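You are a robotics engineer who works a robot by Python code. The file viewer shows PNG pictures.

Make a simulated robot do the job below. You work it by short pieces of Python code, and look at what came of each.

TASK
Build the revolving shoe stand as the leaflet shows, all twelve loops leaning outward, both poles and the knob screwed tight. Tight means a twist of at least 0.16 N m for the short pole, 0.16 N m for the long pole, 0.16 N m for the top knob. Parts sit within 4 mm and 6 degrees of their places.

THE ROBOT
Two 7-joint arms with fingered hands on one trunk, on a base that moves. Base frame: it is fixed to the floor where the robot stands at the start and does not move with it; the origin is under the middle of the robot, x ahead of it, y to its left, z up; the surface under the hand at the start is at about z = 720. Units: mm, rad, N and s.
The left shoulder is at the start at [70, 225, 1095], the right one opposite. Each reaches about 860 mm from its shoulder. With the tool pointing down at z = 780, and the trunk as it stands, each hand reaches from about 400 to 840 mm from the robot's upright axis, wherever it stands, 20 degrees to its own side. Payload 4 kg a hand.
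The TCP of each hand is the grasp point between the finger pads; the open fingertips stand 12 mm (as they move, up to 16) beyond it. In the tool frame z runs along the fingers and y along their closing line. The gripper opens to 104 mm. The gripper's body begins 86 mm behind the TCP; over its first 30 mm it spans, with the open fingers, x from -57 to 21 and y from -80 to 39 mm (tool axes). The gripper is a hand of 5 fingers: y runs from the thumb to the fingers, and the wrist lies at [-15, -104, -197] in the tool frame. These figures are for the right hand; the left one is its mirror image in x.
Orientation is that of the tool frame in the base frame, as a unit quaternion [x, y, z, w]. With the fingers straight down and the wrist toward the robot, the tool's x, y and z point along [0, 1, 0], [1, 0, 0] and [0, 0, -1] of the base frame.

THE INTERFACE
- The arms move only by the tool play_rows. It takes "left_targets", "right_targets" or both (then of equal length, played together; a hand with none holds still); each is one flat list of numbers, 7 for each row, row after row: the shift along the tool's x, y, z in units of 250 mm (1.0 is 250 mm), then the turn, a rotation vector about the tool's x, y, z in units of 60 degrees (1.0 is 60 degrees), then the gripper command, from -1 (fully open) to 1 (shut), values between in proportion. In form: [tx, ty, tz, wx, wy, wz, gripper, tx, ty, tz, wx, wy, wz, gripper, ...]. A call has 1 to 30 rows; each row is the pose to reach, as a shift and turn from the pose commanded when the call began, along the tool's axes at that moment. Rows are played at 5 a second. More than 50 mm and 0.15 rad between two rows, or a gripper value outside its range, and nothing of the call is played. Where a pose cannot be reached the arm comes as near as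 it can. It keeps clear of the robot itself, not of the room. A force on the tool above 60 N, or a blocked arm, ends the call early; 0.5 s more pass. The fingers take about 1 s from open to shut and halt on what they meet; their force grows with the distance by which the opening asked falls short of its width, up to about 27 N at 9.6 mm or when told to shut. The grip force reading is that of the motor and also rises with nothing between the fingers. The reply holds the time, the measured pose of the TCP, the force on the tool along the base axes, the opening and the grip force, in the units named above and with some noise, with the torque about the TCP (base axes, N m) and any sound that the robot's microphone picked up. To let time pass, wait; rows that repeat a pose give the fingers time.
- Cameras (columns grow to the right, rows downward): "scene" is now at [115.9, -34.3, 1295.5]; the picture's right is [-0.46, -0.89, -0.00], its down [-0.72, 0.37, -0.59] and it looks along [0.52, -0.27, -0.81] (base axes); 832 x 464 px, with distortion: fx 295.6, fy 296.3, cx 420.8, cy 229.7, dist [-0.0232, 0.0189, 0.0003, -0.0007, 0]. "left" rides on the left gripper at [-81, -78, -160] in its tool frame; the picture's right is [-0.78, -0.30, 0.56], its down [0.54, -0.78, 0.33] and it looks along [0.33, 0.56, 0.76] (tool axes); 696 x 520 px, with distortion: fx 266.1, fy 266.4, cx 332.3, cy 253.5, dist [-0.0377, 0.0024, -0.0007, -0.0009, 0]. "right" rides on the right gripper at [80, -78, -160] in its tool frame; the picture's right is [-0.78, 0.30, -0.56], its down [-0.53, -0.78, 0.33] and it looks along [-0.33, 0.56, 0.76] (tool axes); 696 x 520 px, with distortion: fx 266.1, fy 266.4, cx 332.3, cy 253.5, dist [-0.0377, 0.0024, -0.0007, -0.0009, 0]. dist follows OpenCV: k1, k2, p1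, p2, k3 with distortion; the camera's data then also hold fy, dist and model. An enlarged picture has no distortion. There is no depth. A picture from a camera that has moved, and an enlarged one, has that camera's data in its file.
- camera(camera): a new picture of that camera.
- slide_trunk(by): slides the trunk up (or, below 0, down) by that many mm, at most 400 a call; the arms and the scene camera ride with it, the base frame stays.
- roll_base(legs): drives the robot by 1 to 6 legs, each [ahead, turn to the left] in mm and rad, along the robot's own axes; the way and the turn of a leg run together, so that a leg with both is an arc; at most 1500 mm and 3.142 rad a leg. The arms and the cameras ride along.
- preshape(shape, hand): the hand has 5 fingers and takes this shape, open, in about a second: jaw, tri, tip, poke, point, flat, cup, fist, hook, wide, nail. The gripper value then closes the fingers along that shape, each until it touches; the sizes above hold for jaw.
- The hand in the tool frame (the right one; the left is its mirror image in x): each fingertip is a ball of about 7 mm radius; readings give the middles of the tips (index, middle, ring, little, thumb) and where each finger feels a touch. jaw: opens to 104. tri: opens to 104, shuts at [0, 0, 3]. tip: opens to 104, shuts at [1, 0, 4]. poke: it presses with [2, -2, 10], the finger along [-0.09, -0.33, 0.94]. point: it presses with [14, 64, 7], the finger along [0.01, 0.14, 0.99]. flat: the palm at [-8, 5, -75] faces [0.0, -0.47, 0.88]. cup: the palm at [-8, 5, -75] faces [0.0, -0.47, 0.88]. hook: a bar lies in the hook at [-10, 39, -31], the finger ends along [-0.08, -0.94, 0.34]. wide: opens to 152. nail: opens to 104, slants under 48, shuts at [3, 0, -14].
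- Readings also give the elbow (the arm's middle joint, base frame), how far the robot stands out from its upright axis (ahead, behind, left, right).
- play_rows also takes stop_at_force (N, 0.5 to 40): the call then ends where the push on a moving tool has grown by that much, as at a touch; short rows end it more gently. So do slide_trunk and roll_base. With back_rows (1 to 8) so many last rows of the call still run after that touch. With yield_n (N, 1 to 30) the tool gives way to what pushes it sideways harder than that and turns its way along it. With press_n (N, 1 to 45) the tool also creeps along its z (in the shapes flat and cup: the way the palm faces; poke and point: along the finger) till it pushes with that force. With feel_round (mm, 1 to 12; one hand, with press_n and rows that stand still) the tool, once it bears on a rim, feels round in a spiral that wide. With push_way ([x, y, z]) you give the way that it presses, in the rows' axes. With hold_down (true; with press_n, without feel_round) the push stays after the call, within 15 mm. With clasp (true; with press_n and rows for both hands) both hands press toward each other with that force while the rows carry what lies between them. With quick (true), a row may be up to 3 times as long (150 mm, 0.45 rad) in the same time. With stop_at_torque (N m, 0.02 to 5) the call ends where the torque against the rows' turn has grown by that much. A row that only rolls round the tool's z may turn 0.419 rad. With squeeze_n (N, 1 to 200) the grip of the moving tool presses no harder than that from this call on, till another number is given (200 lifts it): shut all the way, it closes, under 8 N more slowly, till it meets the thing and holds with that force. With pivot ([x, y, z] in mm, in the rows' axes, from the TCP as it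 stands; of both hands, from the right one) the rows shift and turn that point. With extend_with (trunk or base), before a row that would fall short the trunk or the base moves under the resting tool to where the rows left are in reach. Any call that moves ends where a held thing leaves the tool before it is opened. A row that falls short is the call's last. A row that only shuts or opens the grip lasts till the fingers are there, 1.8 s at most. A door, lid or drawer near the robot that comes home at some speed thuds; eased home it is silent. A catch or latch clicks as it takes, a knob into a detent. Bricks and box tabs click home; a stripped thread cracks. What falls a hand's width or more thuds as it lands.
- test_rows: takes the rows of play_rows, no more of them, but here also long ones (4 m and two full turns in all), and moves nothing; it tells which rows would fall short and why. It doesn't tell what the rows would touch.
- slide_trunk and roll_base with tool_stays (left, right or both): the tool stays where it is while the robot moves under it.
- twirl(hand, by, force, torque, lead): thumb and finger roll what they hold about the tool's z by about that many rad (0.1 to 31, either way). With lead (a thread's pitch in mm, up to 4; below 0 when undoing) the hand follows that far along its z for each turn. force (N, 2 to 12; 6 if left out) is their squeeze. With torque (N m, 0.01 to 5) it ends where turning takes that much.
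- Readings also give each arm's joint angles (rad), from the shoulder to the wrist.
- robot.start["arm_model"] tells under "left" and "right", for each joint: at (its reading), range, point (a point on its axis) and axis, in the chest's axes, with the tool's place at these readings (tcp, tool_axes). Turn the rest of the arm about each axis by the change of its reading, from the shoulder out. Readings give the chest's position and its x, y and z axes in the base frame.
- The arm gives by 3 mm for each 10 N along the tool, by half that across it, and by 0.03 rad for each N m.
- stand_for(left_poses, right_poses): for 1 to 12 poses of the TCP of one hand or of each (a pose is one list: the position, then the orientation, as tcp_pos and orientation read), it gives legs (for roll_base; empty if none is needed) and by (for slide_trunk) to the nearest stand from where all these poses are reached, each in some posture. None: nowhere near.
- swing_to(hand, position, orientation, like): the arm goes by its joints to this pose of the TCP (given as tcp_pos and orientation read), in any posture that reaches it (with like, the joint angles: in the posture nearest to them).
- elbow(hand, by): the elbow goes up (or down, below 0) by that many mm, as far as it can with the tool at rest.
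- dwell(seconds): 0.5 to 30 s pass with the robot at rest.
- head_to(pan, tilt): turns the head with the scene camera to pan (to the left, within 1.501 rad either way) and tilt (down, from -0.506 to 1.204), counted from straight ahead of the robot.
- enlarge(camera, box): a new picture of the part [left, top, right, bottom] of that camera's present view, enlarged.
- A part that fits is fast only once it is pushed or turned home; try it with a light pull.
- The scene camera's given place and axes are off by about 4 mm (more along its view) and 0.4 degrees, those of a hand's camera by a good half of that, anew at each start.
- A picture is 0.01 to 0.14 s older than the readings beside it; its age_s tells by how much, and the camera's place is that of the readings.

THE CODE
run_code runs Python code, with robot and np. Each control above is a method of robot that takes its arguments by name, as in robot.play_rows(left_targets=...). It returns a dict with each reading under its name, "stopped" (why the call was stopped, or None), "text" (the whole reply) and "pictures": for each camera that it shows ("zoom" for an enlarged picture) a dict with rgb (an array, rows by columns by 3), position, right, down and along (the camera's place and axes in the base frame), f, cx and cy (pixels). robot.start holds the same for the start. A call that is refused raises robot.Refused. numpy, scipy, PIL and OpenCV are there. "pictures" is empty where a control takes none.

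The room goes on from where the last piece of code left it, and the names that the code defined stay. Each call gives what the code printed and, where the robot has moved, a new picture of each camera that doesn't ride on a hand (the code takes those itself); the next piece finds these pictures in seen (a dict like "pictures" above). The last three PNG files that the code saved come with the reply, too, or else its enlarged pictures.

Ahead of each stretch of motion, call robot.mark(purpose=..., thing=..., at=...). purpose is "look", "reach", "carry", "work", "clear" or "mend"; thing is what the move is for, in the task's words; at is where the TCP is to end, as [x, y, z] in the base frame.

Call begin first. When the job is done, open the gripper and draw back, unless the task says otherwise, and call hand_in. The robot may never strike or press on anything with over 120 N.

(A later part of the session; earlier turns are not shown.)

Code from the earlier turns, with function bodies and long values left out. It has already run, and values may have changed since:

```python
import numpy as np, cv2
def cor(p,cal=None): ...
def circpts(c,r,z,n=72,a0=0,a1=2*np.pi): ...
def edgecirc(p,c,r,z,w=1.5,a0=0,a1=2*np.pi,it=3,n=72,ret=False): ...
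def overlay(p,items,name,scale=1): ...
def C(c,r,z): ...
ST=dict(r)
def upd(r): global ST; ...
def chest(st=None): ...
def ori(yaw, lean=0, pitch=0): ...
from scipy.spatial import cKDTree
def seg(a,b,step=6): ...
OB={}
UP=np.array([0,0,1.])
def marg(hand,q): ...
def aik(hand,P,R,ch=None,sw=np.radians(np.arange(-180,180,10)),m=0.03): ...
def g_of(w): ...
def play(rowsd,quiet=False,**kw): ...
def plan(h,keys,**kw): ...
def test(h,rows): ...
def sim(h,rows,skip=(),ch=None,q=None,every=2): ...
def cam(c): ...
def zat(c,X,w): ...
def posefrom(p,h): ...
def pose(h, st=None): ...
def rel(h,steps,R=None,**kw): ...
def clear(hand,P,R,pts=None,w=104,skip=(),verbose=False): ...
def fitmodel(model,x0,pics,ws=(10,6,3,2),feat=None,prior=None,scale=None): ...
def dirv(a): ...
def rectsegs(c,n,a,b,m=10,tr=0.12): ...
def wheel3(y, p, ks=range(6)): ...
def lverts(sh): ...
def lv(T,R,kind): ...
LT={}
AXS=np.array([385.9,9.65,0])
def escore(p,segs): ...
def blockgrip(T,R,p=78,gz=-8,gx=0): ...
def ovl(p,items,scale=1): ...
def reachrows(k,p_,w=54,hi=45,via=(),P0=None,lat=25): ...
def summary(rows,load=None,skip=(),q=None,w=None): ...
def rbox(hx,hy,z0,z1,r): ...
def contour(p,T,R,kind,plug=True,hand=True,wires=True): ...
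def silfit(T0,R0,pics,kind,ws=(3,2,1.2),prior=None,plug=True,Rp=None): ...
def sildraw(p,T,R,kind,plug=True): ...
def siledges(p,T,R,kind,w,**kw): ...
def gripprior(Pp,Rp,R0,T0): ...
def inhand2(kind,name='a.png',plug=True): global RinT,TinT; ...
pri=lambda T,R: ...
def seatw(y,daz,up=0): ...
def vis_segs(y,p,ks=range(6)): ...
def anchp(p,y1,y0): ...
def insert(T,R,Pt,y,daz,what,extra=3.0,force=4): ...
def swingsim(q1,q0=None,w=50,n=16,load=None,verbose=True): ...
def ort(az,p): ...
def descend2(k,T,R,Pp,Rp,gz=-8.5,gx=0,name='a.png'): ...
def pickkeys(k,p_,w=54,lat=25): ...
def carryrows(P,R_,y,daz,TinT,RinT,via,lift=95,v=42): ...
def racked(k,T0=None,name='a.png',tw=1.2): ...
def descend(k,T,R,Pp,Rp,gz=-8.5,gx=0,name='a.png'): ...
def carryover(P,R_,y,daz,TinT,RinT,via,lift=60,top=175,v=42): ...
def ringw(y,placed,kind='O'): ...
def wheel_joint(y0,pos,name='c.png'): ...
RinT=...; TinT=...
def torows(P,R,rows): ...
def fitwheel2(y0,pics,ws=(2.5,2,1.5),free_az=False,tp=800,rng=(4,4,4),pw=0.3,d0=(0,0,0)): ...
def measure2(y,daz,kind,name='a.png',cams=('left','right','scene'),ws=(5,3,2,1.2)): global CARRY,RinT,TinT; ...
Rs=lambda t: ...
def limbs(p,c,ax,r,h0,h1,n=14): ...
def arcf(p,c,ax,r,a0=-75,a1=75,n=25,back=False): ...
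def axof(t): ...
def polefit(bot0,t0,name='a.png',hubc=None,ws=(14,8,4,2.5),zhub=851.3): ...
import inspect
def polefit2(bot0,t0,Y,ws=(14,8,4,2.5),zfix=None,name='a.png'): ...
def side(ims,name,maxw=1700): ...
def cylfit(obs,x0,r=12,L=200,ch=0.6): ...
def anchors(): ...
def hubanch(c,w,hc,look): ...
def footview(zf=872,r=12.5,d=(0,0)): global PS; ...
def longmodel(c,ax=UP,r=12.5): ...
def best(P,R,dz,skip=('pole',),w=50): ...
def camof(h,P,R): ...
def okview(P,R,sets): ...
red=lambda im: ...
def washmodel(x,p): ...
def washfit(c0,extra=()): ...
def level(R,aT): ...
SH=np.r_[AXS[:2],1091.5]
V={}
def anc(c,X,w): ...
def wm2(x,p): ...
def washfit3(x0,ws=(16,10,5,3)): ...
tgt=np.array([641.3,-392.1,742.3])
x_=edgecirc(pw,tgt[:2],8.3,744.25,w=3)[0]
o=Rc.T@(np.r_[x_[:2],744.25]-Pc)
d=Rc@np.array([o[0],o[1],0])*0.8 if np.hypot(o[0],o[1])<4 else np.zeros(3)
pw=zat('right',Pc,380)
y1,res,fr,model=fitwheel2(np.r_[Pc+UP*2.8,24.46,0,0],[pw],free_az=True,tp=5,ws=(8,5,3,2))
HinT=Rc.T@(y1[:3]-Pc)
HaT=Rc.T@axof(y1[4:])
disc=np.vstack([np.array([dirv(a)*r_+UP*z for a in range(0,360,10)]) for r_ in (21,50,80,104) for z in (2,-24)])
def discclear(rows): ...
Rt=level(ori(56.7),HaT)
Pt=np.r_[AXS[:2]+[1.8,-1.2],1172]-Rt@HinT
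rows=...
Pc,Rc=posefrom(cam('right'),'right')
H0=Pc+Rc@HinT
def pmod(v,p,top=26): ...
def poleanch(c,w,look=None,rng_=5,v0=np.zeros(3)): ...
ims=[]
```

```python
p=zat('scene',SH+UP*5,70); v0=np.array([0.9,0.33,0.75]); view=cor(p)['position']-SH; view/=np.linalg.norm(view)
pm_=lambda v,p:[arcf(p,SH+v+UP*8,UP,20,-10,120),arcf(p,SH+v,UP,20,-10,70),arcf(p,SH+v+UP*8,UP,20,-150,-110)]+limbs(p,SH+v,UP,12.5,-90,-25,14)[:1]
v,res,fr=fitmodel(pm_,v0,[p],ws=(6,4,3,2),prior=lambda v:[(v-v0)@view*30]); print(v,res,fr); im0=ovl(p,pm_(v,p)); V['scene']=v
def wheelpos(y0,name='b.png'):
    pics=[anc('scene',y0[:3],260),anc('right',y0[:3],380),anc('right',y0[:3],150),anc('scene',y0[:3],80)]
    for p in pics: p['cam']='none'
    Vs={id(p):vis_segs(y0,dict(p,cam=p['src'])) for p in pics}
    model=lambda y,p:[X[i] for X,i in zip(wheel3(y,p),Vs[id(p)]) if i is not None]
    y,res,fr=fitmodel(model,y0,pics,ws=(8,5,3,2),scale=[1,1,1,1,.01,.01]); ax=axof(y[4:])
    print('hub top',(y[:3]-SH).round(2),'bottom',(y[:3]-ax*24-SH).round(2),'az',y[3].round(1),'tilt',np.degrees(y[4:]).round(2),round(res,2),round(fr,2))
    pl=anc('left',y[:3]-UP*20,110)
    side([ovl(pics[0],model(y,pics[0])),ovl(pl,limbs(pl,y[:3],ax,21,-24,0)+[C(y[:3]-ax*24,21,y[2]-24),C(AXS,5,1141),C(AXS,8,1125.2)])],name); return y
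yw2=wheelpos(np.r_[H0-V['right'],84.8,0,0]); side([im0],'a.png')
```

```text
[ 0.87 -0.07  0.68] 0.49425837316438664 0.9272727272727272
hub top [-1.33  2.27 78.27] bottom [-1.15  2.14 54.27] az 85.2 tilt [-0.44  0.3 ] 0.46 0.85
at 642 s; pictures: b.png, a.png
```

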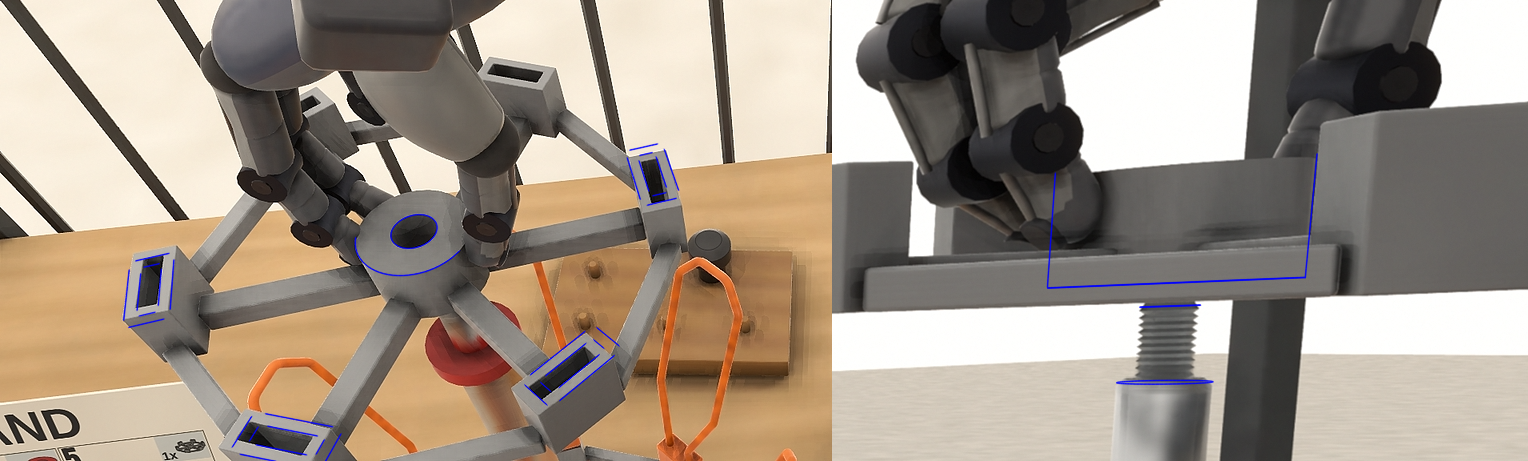

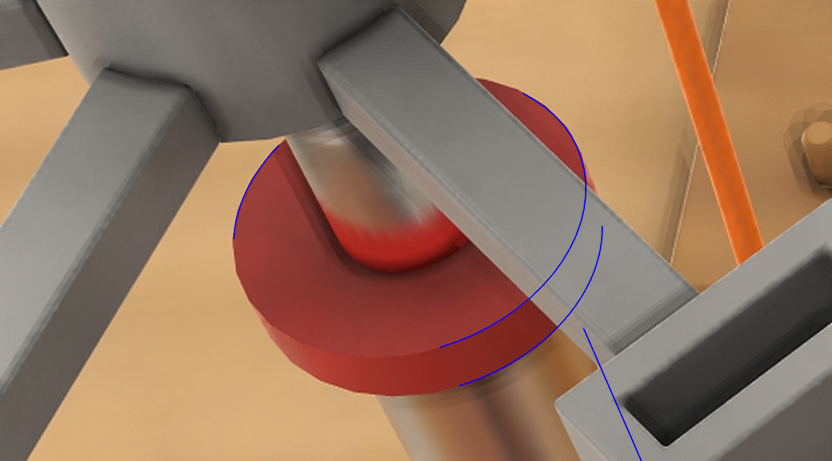

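```python
d=np.array([1.15,-1.75,0])
r=rel('right',[(d*0.7-UP*1.5,1),(d-UP*5,1),(d-UP*10,1),(d-UP*15,1),(d-UP*17.5,1),(d-UP*17.5,1)])
def reanch():
    ims=[]
    for c,w in(('scene',70),('right',150)):
        p=zat(c,SH+UP*8+V[c],w); v0=V[c]; view=cor(p)['position']-SH; view/=np.linalg.norm(view)
        pm_=lambda v,p:[arcf(p,SH+v+UP*8,UP,20,-125,125,70),arcf(p,SH+v,UP,20,-70,70,40)]
        def feat(im): return np.clip((im[...,0:1]-1.6*im[...,1:2]),-5,25)*4
        v,res,fr=fitmodel(lambda v,p:[arcf(p,SH+v+UP*8,UP,20,95,150,20),arcf(p,SH+v+UP*8,UP,20,-150,-95,20),arcf(p,SH+v,UP,20,-80,80,50)],v0,[p],ws=(14,8,4,2.5),prior=lambda v:[(v-v0)@view*30],feat=feat)
        print(c,v.round(2),round(res,2),round(fr,2),end=' | '); V[c]=v; ims.append(ovl(p,pm_(v,p)))
    V['left']=poleanch('left',110)[0]; side(ims,'a.png')
reanch(); yw2=wheelpos(yw2+np.r_[d-UP*17.5,0,0,0])
```

```text
! right joints allow a turn about the tool's z of: [2.793, -3.491]
right t 643.3 [ 390.26    3.41 1150.86] yaw 56.7 z [0.0, 0.006, -1.0] F [0.2, -0.2, -1.0] T [0.03, 0.02, 0.0] w 29.3 f 22.0 
    q [1.489, 0.525, -1.038, 2.201, 1.398, -1.496, 0.654] elb [369.9, -368.0, 1214.9] chest [-1.1, -0.3, 1226.8]
    right_touch [[7.8, 19.1, 4.0], [-7.5, 16.3, 2.9], None, None, [1.7, -20.3, 3.4]]
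    right joints allow a turn about the tool's z of [2.793, -3.491]
scene [ 0.81 -0.24  0.62] 0.29 1.0 | right [ 1.67 -1.73  0.57] 0.38 0.78 | left [1.49 0.23 3.96] 0.25 0.97 | hub top [ 1.19 -2.59 61.35] bottom [ 1.18 -2.68 37.35] az 82.7 tilt [0.01 0.2 ] 0.26 0.93
at 643 s; pictures: scene, a.png, b.png
```

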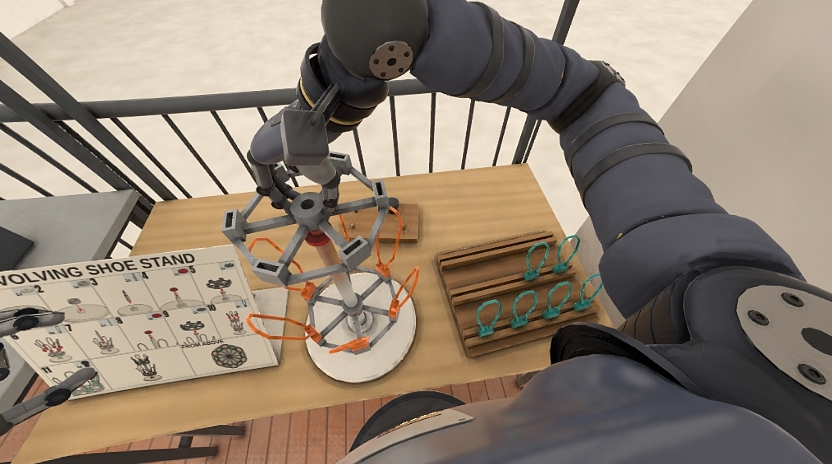

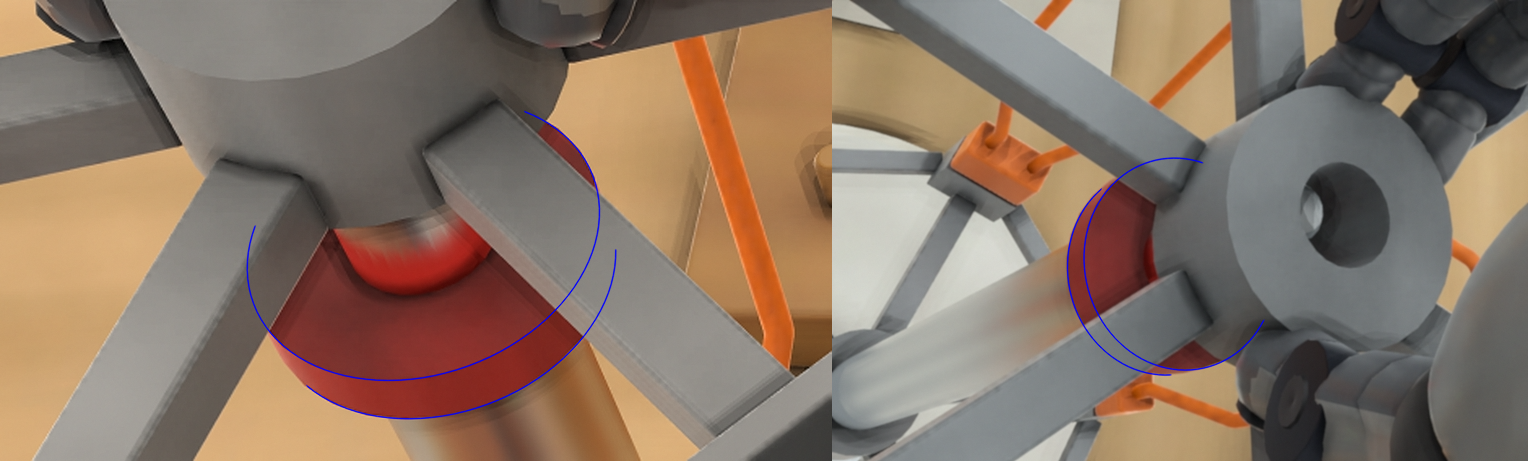

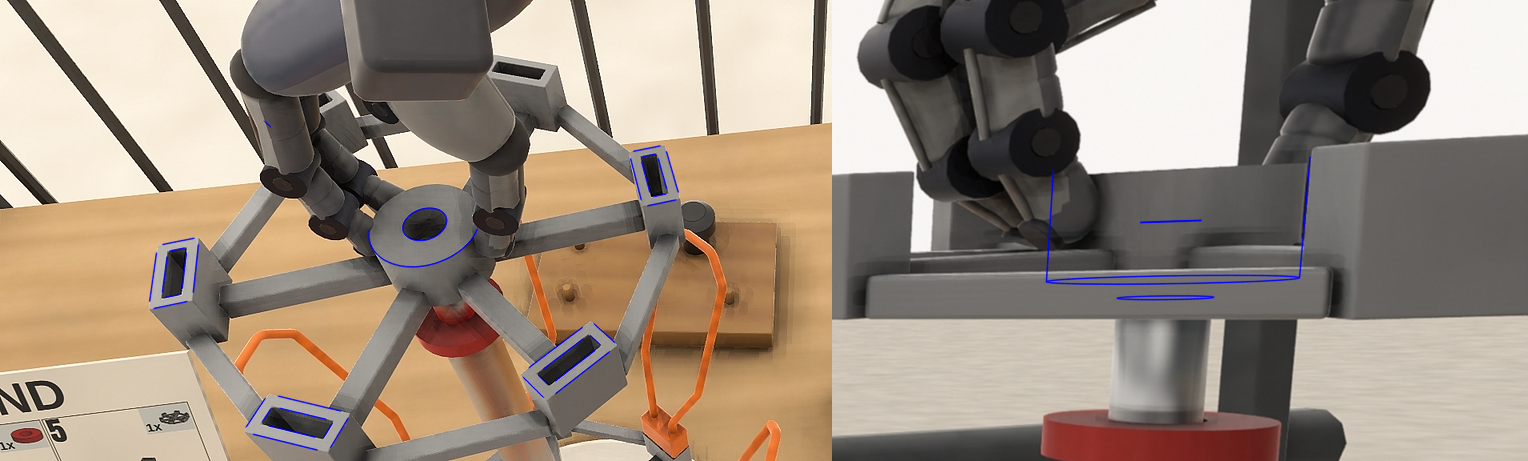

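```python
d=np.array([-1.2,3.0,0])
r=rel('right',[(d*0.6-UP*0.5,1),(d-UP*1,1),(d-UP*1,1)])
reanch(); yw2=wheelpos(yw2+np.r_[d-UP*1,0,0,0])
```

```text
! right joints allow a turn about the tool's z of: [2.793, -3.491]
right t 644.0 [ 389.81    6.62 1151.22] yaw 56.7 z [0.002, 0.006, -1.0] F [-0.2, -0.4, 1.0] T [-0.03, 0.0, 0.0] w 29.3 f 22.0 
    q [1.491, 0.518, -1.042, 2.199, 1.395, -1.497, 0.661] elb [370.3, -367.5, 1213.9] chest [-1.2, -0.1, 1226.8]
    right_touch [[7.6, 20.1, 4.0], [-7.1, 15.6, 3.1], None, None, [0.2, -20.2, 2.6]]
    right joints allow a turn about the tool's z of [2.793, -3.491]
scene [0.64 0.44 0.56] 0.26 0.98 | right [ 2.05 -0.05  0.95] 0.43 0.7 | left [1.66 0.34 3.89] 0.24 1.0 | hub top [ 0.87 -1.44 61.65] bottom [ 0.92 -1.63 37.65] az 84.2 tilt [-0.12  0.44] 0.26 0.94
at 644 s; pictures: scene, a.png, b.png
```

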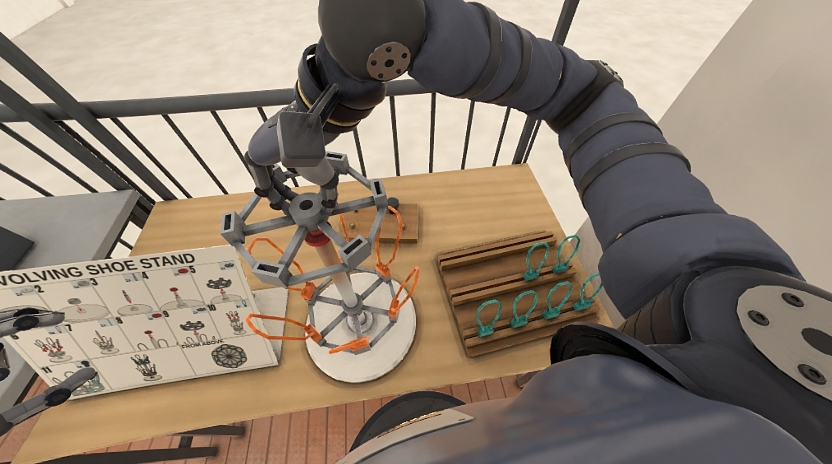

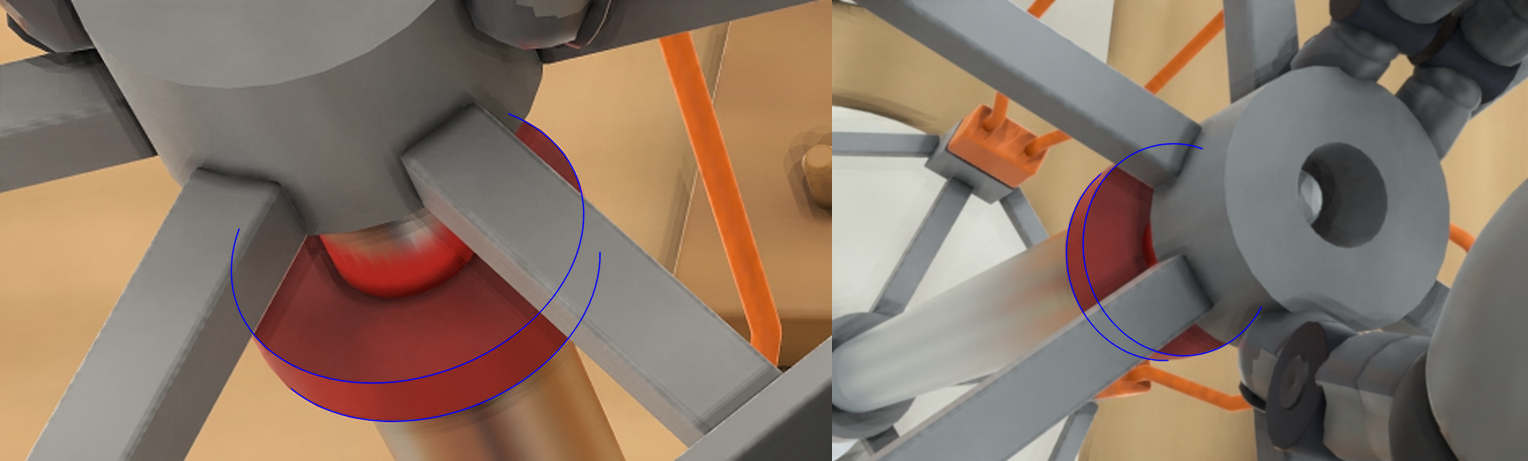

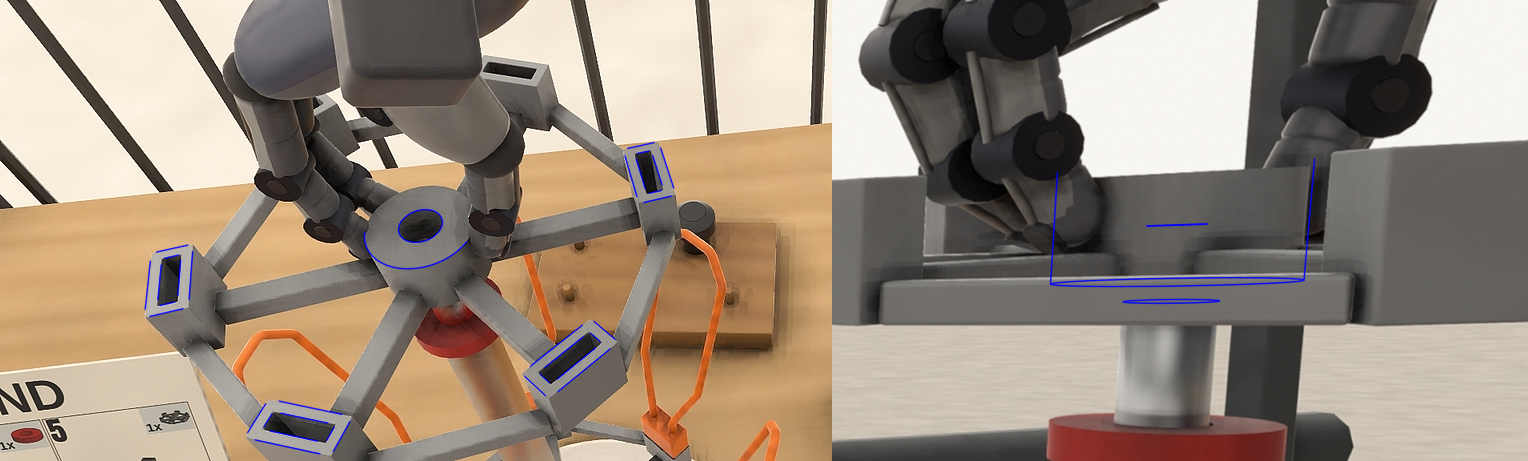

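```python
upd(robot.dwell(seconds=1.2)); print(ST['right_mean force'],ST['right_wrist_torque'])
reanch(); yw2=wheelpos(yw2)
```

```text
[0.09, -0.51, 0.04] [0.01, 0.01, -0.01]
scene [0.67 0.25 0.56] 0.26 0.96 | right [ 2.01 -0.19  0.91] 0.49 0.76 | left [1.53 0.26 3.89] 0.25 0.99 | hub top [ 0.88 -1.44 61.65] bottom [ 0.9  -1.59 37.65] az 84.3 tilt [-0.03  0.37] 0.26 0.92
at 645 s; pictures: scene, a.png, b.png
```

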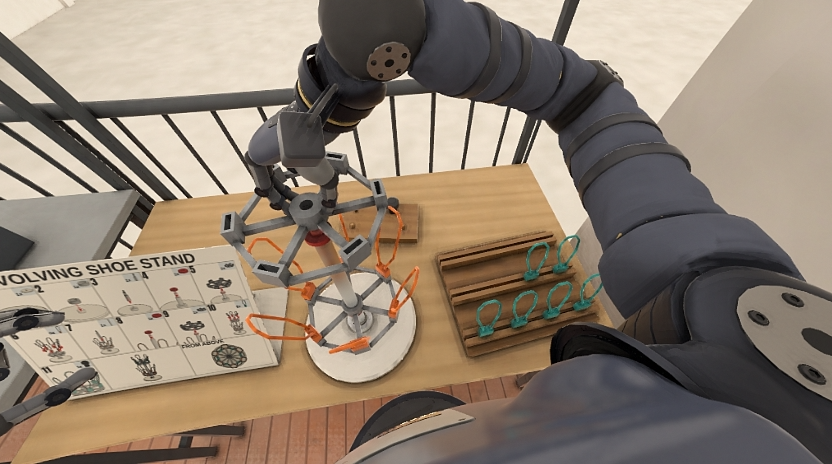

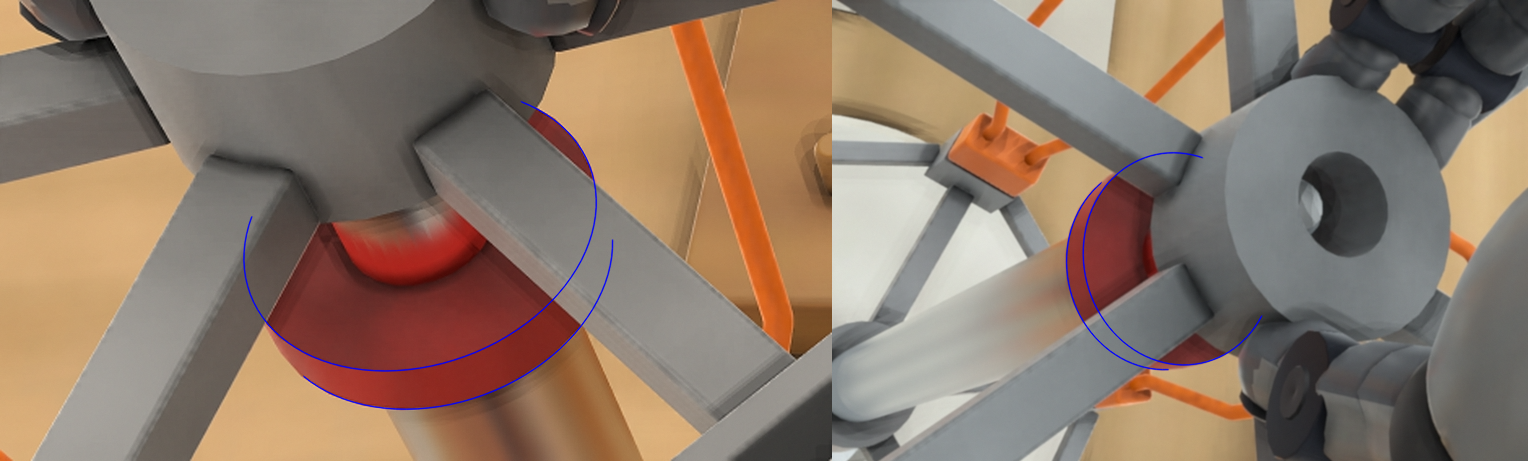

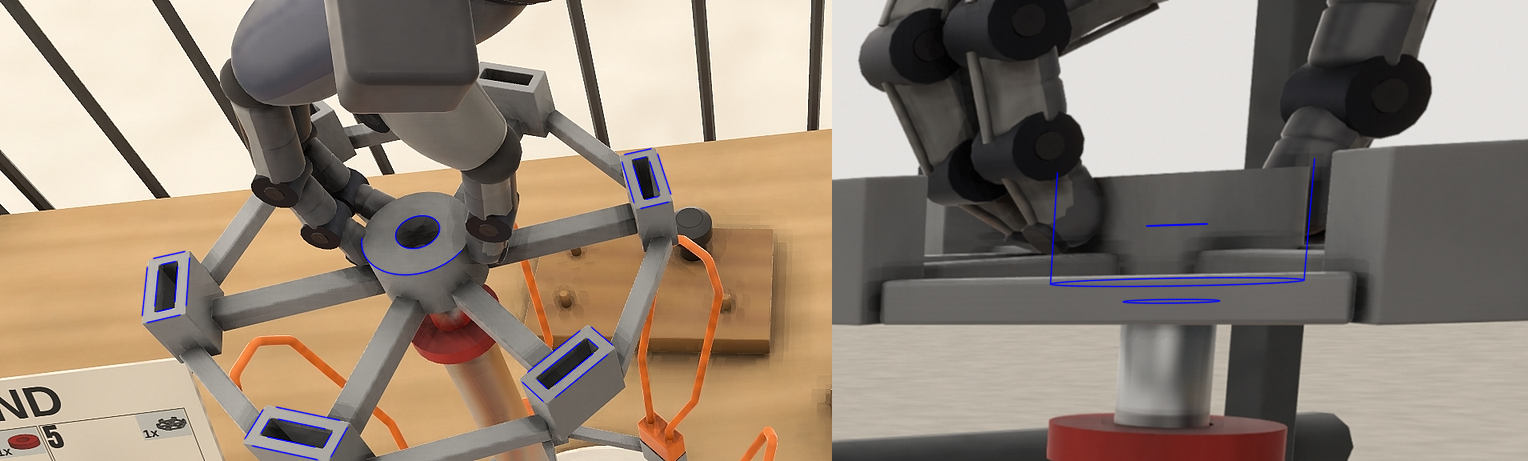

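```python
d=np.array([-1.6,1.7,0])
r=rel('right',[(d*0.5+UP*0.5,1),(d+UP*0.5,1),(d-UP*0.5,1),(d-UP*2,1),(d-UP*4,1),(d-UP*7,1),(d-UP*11,1),(d-UP*16,1),(d-UP*21,1),(d-UP*25,1),(d-UP*28,1)],stop_at_force=4)
P,R=pose('right'); reanch(); yw2=wheelpos(yw2+np.r_[d+UP*(P[2]-1151.2),0,0,0])
```

```text
! right joints allow a turn about the tool's z of: [2.793, -3.491]
right t 647.7 [ 388.65    8.2  1124.09] yaw 56.6 z [0.003, 0.007, -1.0] F [1.1, -0.4, 2.4] T [0.01, -0.01, 0.0] w 29.1 f 22.0 
    q [1.435, 0.529, -1.082, 2.234, 1.321, -1.466, 0.672] elb [366.5, -373.6, 1196.6] chest [-1.3, -0.3, 1226.9]
    right_touch [[6.9, 18.5, 3.8], [-6.7, 16.0, 4.2], None, None, [1.7, -20.3, 2.7]]
    right joints allow a turn about the tool's z of [2.793, -3.491]
scene [0.27 0.65 0.28] 0.42 0.97 | right [ 1.65 -0.24  0.7 ] 0.52 0.79 | left [1.32 0.31 2.82] 0.74 0.87 | hub top [-0.54  0.67 34.71] bottom [-0.49  0.57 10.71] az 82.9 tilt [-0.12  0.23] 0.27 0.89
at 648 s; pictures: scene, a.png, b.png
```

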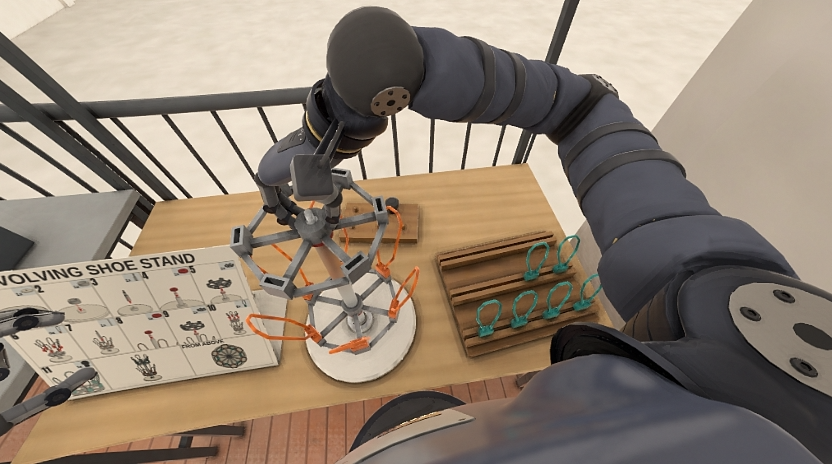

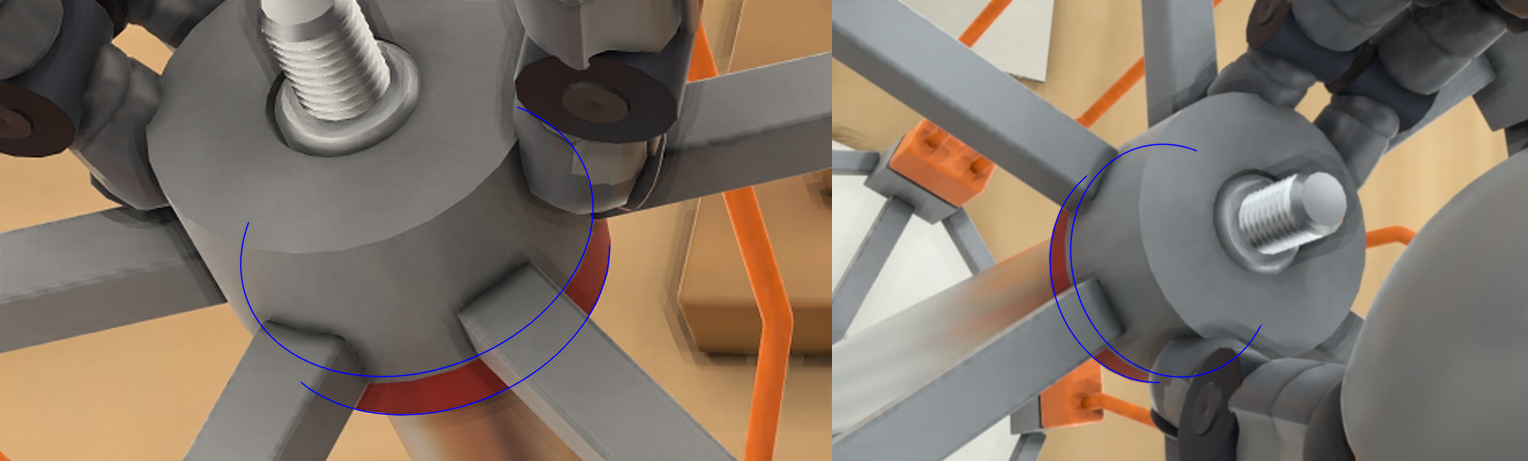

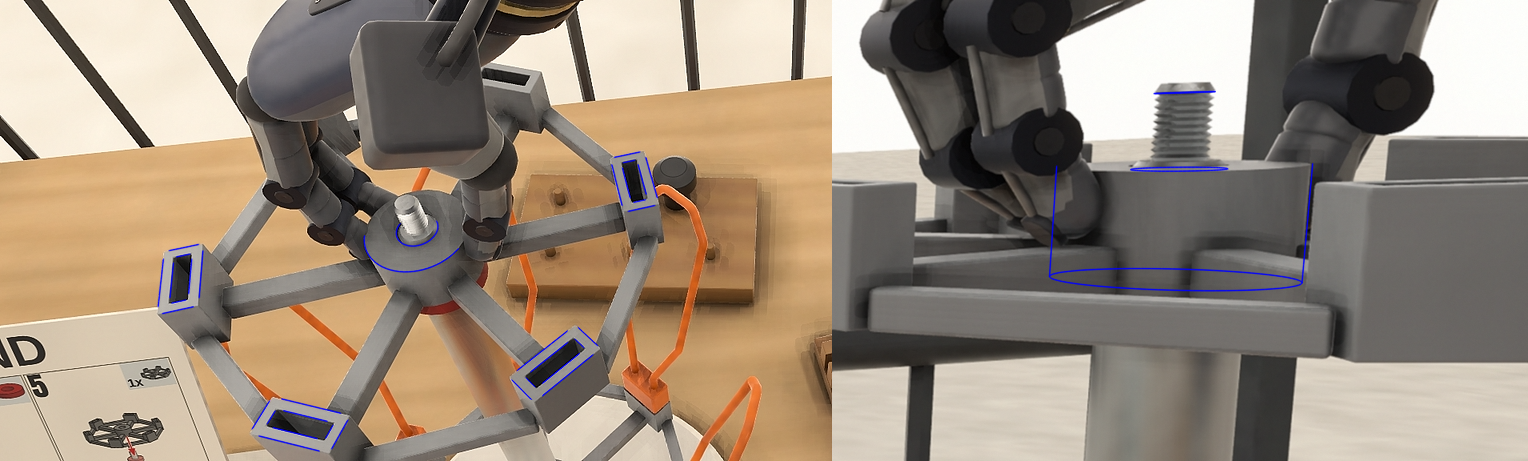

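```python
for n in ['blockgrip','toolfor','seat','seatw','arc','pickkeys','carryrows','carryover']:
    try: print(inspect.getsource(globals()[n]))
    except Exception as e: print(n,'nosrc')
print({k:(v.min(0).round(),v.max(0).round()) for k,v in OB.items()}); print(lv(np.zeros(3),np.eye(3),'T').round(1)); print(TinT,RinT)
```

```text
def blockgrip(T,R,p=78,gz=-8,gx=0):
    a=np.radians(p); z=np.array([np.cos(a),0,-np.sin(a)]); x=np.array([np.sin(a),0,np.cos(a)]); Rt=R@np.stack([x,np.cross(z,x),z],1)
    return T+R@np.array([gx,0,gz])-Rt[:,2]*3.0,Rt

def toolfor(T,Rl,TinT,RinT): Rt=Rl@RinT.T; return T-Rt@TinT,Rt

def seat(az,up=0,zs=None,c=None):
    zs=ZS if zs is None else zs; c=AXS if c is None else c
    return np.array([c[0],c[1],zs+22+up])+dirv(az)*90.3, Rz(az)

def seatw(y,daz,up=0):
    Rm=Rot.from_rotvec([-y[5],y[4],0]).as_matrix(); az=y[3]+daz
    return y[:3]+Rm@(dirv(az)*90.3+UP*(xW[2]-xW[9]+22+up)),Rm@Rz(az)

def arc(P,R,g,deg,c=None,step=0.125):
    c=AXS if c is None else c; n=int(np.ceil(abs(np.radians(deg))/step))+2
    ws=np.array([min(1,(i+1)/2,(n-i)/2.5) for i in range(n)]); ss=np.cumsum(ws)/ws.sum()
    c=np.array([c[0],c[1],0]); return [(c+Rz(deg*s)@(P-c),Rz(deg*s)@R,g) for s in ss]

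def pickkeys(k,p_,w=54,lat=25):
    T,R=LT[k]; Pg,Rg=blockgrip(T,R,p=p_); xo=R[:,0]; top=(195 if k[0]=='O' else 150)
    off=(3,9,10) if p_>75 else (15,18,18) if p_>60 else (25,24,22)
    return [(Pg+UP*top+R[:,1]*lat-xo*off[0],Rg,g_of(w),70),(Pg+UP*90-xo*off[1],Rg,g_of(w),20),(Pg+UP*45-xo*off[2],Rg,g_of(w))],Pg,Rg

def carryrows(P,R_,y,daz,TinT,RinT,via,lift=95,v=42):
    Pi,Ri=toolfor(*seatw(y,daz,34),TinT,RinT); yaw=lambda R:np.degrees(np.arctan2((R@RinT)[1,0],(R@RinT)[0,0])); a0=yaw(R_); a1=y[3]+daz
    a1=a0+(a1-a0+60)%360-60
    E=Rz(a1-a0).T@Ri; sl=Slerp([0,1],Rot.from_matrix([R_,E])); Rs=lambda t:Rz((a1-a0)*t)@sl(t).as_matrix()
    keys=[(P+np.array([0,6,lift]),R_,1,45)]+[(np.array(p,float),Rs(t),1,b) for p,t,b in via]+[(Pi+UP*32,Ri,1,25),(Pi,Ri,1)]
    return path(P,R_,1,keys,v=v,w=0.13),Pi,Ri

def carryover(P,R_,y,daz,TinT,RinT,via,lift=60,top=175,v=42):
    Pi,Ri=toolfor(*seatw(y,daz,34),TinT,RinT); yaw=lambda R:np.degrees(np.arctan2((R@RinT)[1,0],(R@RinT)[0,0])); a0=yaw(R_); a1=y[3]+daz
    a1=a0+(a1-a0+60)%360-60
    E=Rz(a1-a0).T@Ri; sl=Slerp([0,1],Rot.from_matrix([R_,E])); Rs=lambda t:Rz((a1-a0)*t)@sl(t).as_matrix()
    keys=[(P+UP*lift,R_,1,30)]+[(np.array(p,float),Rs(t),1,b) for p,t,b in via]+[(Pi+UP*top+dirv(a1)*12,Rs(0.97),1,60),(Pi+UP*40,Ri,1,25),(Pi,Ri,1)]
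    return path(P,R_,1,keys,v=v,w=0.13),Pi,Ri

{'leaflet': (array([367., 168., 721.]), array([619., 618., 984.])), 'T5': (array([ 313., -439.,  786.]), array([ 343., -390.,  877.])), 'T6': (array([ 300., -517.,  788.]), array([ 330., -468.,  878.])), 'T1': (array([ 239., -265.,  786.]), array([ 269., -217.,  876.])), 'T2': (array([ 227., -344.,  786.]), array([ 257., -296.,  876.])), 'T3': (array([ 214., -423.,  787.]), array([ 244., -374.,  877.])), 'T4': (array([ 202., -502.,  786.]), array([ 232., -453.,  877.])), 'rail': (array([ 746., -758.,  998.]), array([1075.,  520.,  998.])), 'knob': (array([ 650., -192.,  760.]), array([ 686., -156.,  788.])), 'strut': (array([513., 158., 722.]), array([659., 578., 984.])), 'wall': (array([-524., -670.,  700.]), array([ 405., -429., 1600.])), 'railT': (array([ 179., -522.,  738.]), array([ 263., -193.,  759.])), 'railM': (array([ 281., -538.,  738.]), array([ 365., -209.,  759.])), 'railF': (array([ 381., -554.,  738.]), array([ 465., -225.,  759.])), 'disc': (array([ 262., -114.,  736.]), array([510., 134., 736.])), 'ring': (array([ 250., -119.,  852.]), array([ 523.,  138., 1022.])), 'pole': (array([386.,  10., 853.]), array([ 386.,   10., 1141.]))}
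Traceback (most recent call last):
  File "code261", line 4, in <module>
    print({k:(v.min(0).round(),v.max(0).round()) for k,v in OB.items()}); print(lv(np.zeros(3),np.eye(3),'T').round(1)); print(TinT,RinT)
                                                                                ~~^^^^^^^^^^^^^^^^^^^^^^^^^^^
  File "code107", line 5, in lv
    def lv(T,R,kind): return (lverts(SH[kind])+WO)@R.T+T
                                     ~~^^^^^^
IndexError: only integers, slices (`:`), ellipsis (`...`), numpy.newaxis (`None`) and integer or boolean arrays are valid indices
at 648 s; pictures: none, as the robot has not moved
```

```python
import linecache,re,types
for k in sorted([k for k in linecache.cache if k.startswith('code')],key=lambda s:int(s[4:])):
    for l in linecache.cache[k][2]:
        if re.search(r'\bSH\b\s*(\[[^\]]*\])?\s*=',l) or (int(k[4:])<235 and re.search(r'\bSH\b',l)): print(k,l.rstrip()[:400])
def names(co):
    s=set()
    import dis
    for i in dis.get_instructions(co):
        if i.opname=='LOAD_GLOBAL': s.add(i.argval)
    for c in co.co_consts:
        if isinstance(c,types.CodeType): s|=names(c)
    return s
used={}
for n,f in list(globals().items()):
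    if isinstance(f,types.FunctionType) and f.__code__.co_filename.startswith('code') and int(f.__code__.co_filename[4:])<232:
        for m in names(f.__code__):
            if m in globals() and not callable(globals()[m]) and not isinstance(globals()[m],types.ModuleType): used.setdefault(m,[]).append(n)
print(used); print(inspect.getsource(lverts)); print(polefit2.__code__.co_filename)
```

```text
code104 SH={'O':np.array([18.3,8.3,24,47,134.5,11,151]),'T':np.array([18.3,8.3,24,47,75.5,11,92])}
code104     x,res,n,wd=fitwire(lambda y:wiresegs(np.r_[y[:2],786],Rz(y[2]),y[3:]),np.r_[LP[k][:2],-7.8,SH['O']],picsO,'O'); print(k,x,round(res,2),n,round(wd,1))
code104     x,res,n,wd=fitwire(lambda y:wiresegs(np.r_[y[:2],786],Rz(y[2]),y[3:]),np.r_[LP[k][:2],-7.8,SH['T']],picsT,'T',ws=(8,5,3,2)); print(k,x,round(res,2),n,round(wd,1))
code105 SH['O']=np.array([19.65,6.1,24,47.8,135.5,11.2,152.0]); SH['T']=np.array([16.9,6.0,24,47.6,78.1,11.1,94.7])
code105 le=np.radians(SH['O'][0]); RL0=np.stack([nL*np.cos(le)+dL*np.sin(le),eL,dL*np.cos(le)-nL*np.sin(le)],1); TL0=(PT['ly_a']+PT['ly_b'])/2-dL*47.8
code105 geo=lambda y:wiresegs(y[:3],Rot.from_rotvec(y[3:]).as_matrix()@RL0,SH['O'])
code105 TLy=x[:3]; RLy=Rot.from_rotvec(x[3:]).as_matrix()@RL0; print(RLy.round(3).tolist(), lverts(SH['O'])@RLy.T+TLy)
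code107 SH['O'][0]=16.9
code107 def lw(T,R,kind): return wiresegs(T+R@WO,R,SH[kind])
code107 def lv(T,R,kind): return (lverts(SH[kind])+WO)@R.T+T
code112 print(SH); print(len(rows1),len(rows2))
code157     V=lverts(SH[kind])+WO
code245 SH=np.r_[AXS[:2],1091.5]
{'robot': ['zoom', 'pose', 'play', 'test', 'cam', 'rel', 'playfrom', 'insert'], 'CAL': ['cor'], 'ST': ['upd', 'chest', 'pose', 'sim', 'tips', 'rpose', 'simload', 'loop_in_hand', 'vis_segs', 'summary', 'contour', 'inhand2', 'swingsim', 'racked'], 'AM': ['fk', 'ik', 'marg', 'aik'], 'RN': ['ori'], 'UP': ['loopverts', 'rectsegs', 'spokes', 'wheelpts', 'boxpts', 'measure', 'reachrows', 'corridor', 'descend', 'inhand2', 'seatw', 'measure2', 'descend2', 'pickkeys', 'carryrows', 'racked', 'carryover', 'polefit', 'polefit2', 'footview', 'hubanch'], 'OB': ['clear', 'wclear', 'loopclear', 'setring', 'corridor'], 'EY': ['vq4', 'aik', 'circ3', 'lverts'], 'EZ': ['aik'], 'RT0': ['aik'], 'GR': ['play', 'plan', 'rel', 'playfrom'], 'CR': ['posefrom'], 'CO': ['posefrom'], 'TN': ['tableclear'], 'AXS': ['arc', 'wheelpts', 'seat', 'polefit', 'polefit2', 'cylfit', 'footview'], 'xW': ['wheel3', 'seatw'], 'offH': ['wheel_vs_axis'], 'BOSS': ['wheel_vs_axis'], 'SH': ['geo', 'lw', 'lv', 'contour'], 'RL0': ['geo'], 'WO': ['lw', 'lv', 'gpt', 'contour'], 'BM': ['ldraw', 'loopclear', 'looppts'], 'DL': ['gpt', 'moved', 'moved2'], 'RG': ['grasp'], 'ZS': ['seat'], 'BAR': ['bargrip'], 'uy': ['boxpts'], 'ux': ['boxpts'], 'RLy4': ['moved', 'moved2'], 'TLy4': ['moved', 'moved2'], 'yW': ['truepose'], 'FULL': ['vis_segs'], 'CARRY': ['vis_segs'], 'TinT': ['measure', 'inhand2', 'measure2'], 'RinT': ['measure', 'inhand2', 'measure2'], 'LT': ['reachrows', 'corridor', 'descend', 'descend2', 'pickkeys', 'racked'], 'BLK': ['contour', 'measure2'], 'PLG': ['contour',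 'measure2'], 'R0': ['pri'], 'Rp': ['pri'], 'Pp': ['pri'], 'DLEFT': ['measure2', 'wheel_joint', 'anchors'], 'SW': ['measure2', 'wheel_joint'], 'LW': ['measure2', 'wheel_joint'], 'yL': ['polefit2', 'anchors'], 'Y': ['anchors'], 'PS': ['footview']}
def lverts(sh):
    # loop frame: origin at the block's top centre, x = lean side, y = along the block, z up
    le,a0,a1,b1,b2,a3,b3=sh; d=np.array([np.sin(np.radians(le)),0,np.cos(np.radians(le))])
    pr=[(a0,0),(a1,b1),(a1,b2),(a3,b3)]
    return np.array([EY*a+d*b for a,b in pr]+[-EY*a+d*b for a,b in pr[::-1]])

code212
at 648 s; pictures: none, as the robot has not moved
```

```python
SHD=SH.copy()
SH={'O':np.array([16.9,6.1,24,47.8,135.5,11.2,152.0]),'T':np.array([16.9,6.0,24,47.6,78.1,11.1,94.7])}
for n in ('pmod','poleanch','anc','reanch','wheelpos'):
    exec(re.sub(r'\bSH\b','SHD',inspect.getsource(globals()[n])),globals())
yU=np.r_[AXS[:2],1126.0,83.0,0,0]
def upwheelpts(y):
    zs=y[2]+1.4; X=[]
    for k in range(6):
        n=dirv(y[3]+60*k); c=AXS+n*90.3
        for z in(zs-2,zs-12,zs-23): X+=rectsegs(c+UP*z,n,13,5,5,0)
        X+=[seg(AXS+UP*(zs-20),c+UP*(zs-20)),seg(c+UP*(zs-20),AXS+dirv(y[3]+60*k+60)*90.3+UP*(zs-20))]
    return np.vstack(X+[circpts(AXS,18,zs-4,12)])
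OB['wheelU']=upwheelpts(yU)
cp,cR=chest(); print(cp)
def bestq(P,R,zc,w=34,skip=()):
    ch=(np.r_[cp[:2],zc],cR); out=[]
    for q,pts,t in aik('right',P,R,ch):
        c=clear('right',P,R,pts,w,skip)
        c2=[a for a in c if a[2] in('fore','upper','cam','wrist')]
        out.append((round(float(marg('right',q)),2),c2[0] if c2 else None,q.round(2),pts[3].round(),t))
    return sorted(out,key=lambda o:-o[0])
for zc in (1230,1300,1370,1440):
    print('chest',zc)
    for p_ in (50,65,82):
        s=[]
        for k in ('T1','T4','T5','T6'):
            b=[o for o in bestq(*blockgrip(*LT[k],p=p_),zc) if o[1] is None or o[1][0]>15]; s.append((k,b[0][0] if b else None))
        for az in (83,143,203):
            b=bestq(*blockgrip(*seatw(yU,az-83),p=p_),zc); s.append((az,b[0][0] if b else None))
        print('  ',p_,s)
```

```text
[  -1.3   -0.3 1226.9]
chest 1230
   50 [('T1', 0.34), ('T4', 0.15), ('T5', None), ('T6', None), (83, 0.18), (143, 0.29), (203, 0.55)]
   65 [('T1', 0.26), ('T4', 0.21), ('T5', None), ('T6', None), (83, 0.33), (143, 0.25), (203, 0.59)]
   82 [('T1', 0.24), ('T4', 0.27), ('T5', 0.32), ('T6', 0.37), (83, 0.17), (143, 0.22), (203, 0.4)]
chest 1300
   50 [('T1', 0.38), ('T4', 0.35), ('T5', None), ('T6', None), (83, 0.17), (143, 0.28), (203, 0.54)]
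   65 [('T1', 0.31), ('T4', 0.3), ('T5', None), ('T6', None), (83, 0.29), (143, 0.21), (203, 0.55)]
   82 [('T1', 0.25), ('T4', 0.42), ('T5', 0.39), ('T6', 0.54), (83, 0.15), (143, 0.15), (203, 0.35)]
chest 1370
   50 [('T1', 0.41), ('T4', 0.56), ('T5', None), ('T6', None), (83, 0.21), (143, 0.32), (203, 0.55)]
   65 [('T1', 0.37), ('T4', 0.39), ('T5', None), ('T6', None), (83, 0.3), (143, 0.22), (203, 0.56)]
   82 [('T1', 0.38), ('T4', 0.52), ('T5', 0.52), ('T6', 0.67), (83, 0.15), (143, 0.15), (203, 0.34)]
chest 1440
   50 [('T1', 0.43), ('T4', 0.63), ('T5', None), ('T6', None), (83, 0.3), (143, 0.41), (203, 0.55)]
   65 [('T1', 0.38), ('T4', 0.42), ('T5', None), ('T6', None), (83, 0.35), (143, 0.29), (203, 0.63)]
   82 [('T1', 0.37), ('T4', 0.63), ('T5', 0.58), ('T6', 0.69), (83, 0.16), (143, 0.21), (203, 0.4)]
at 648 s; pictures: none, as the robot has not moved
```

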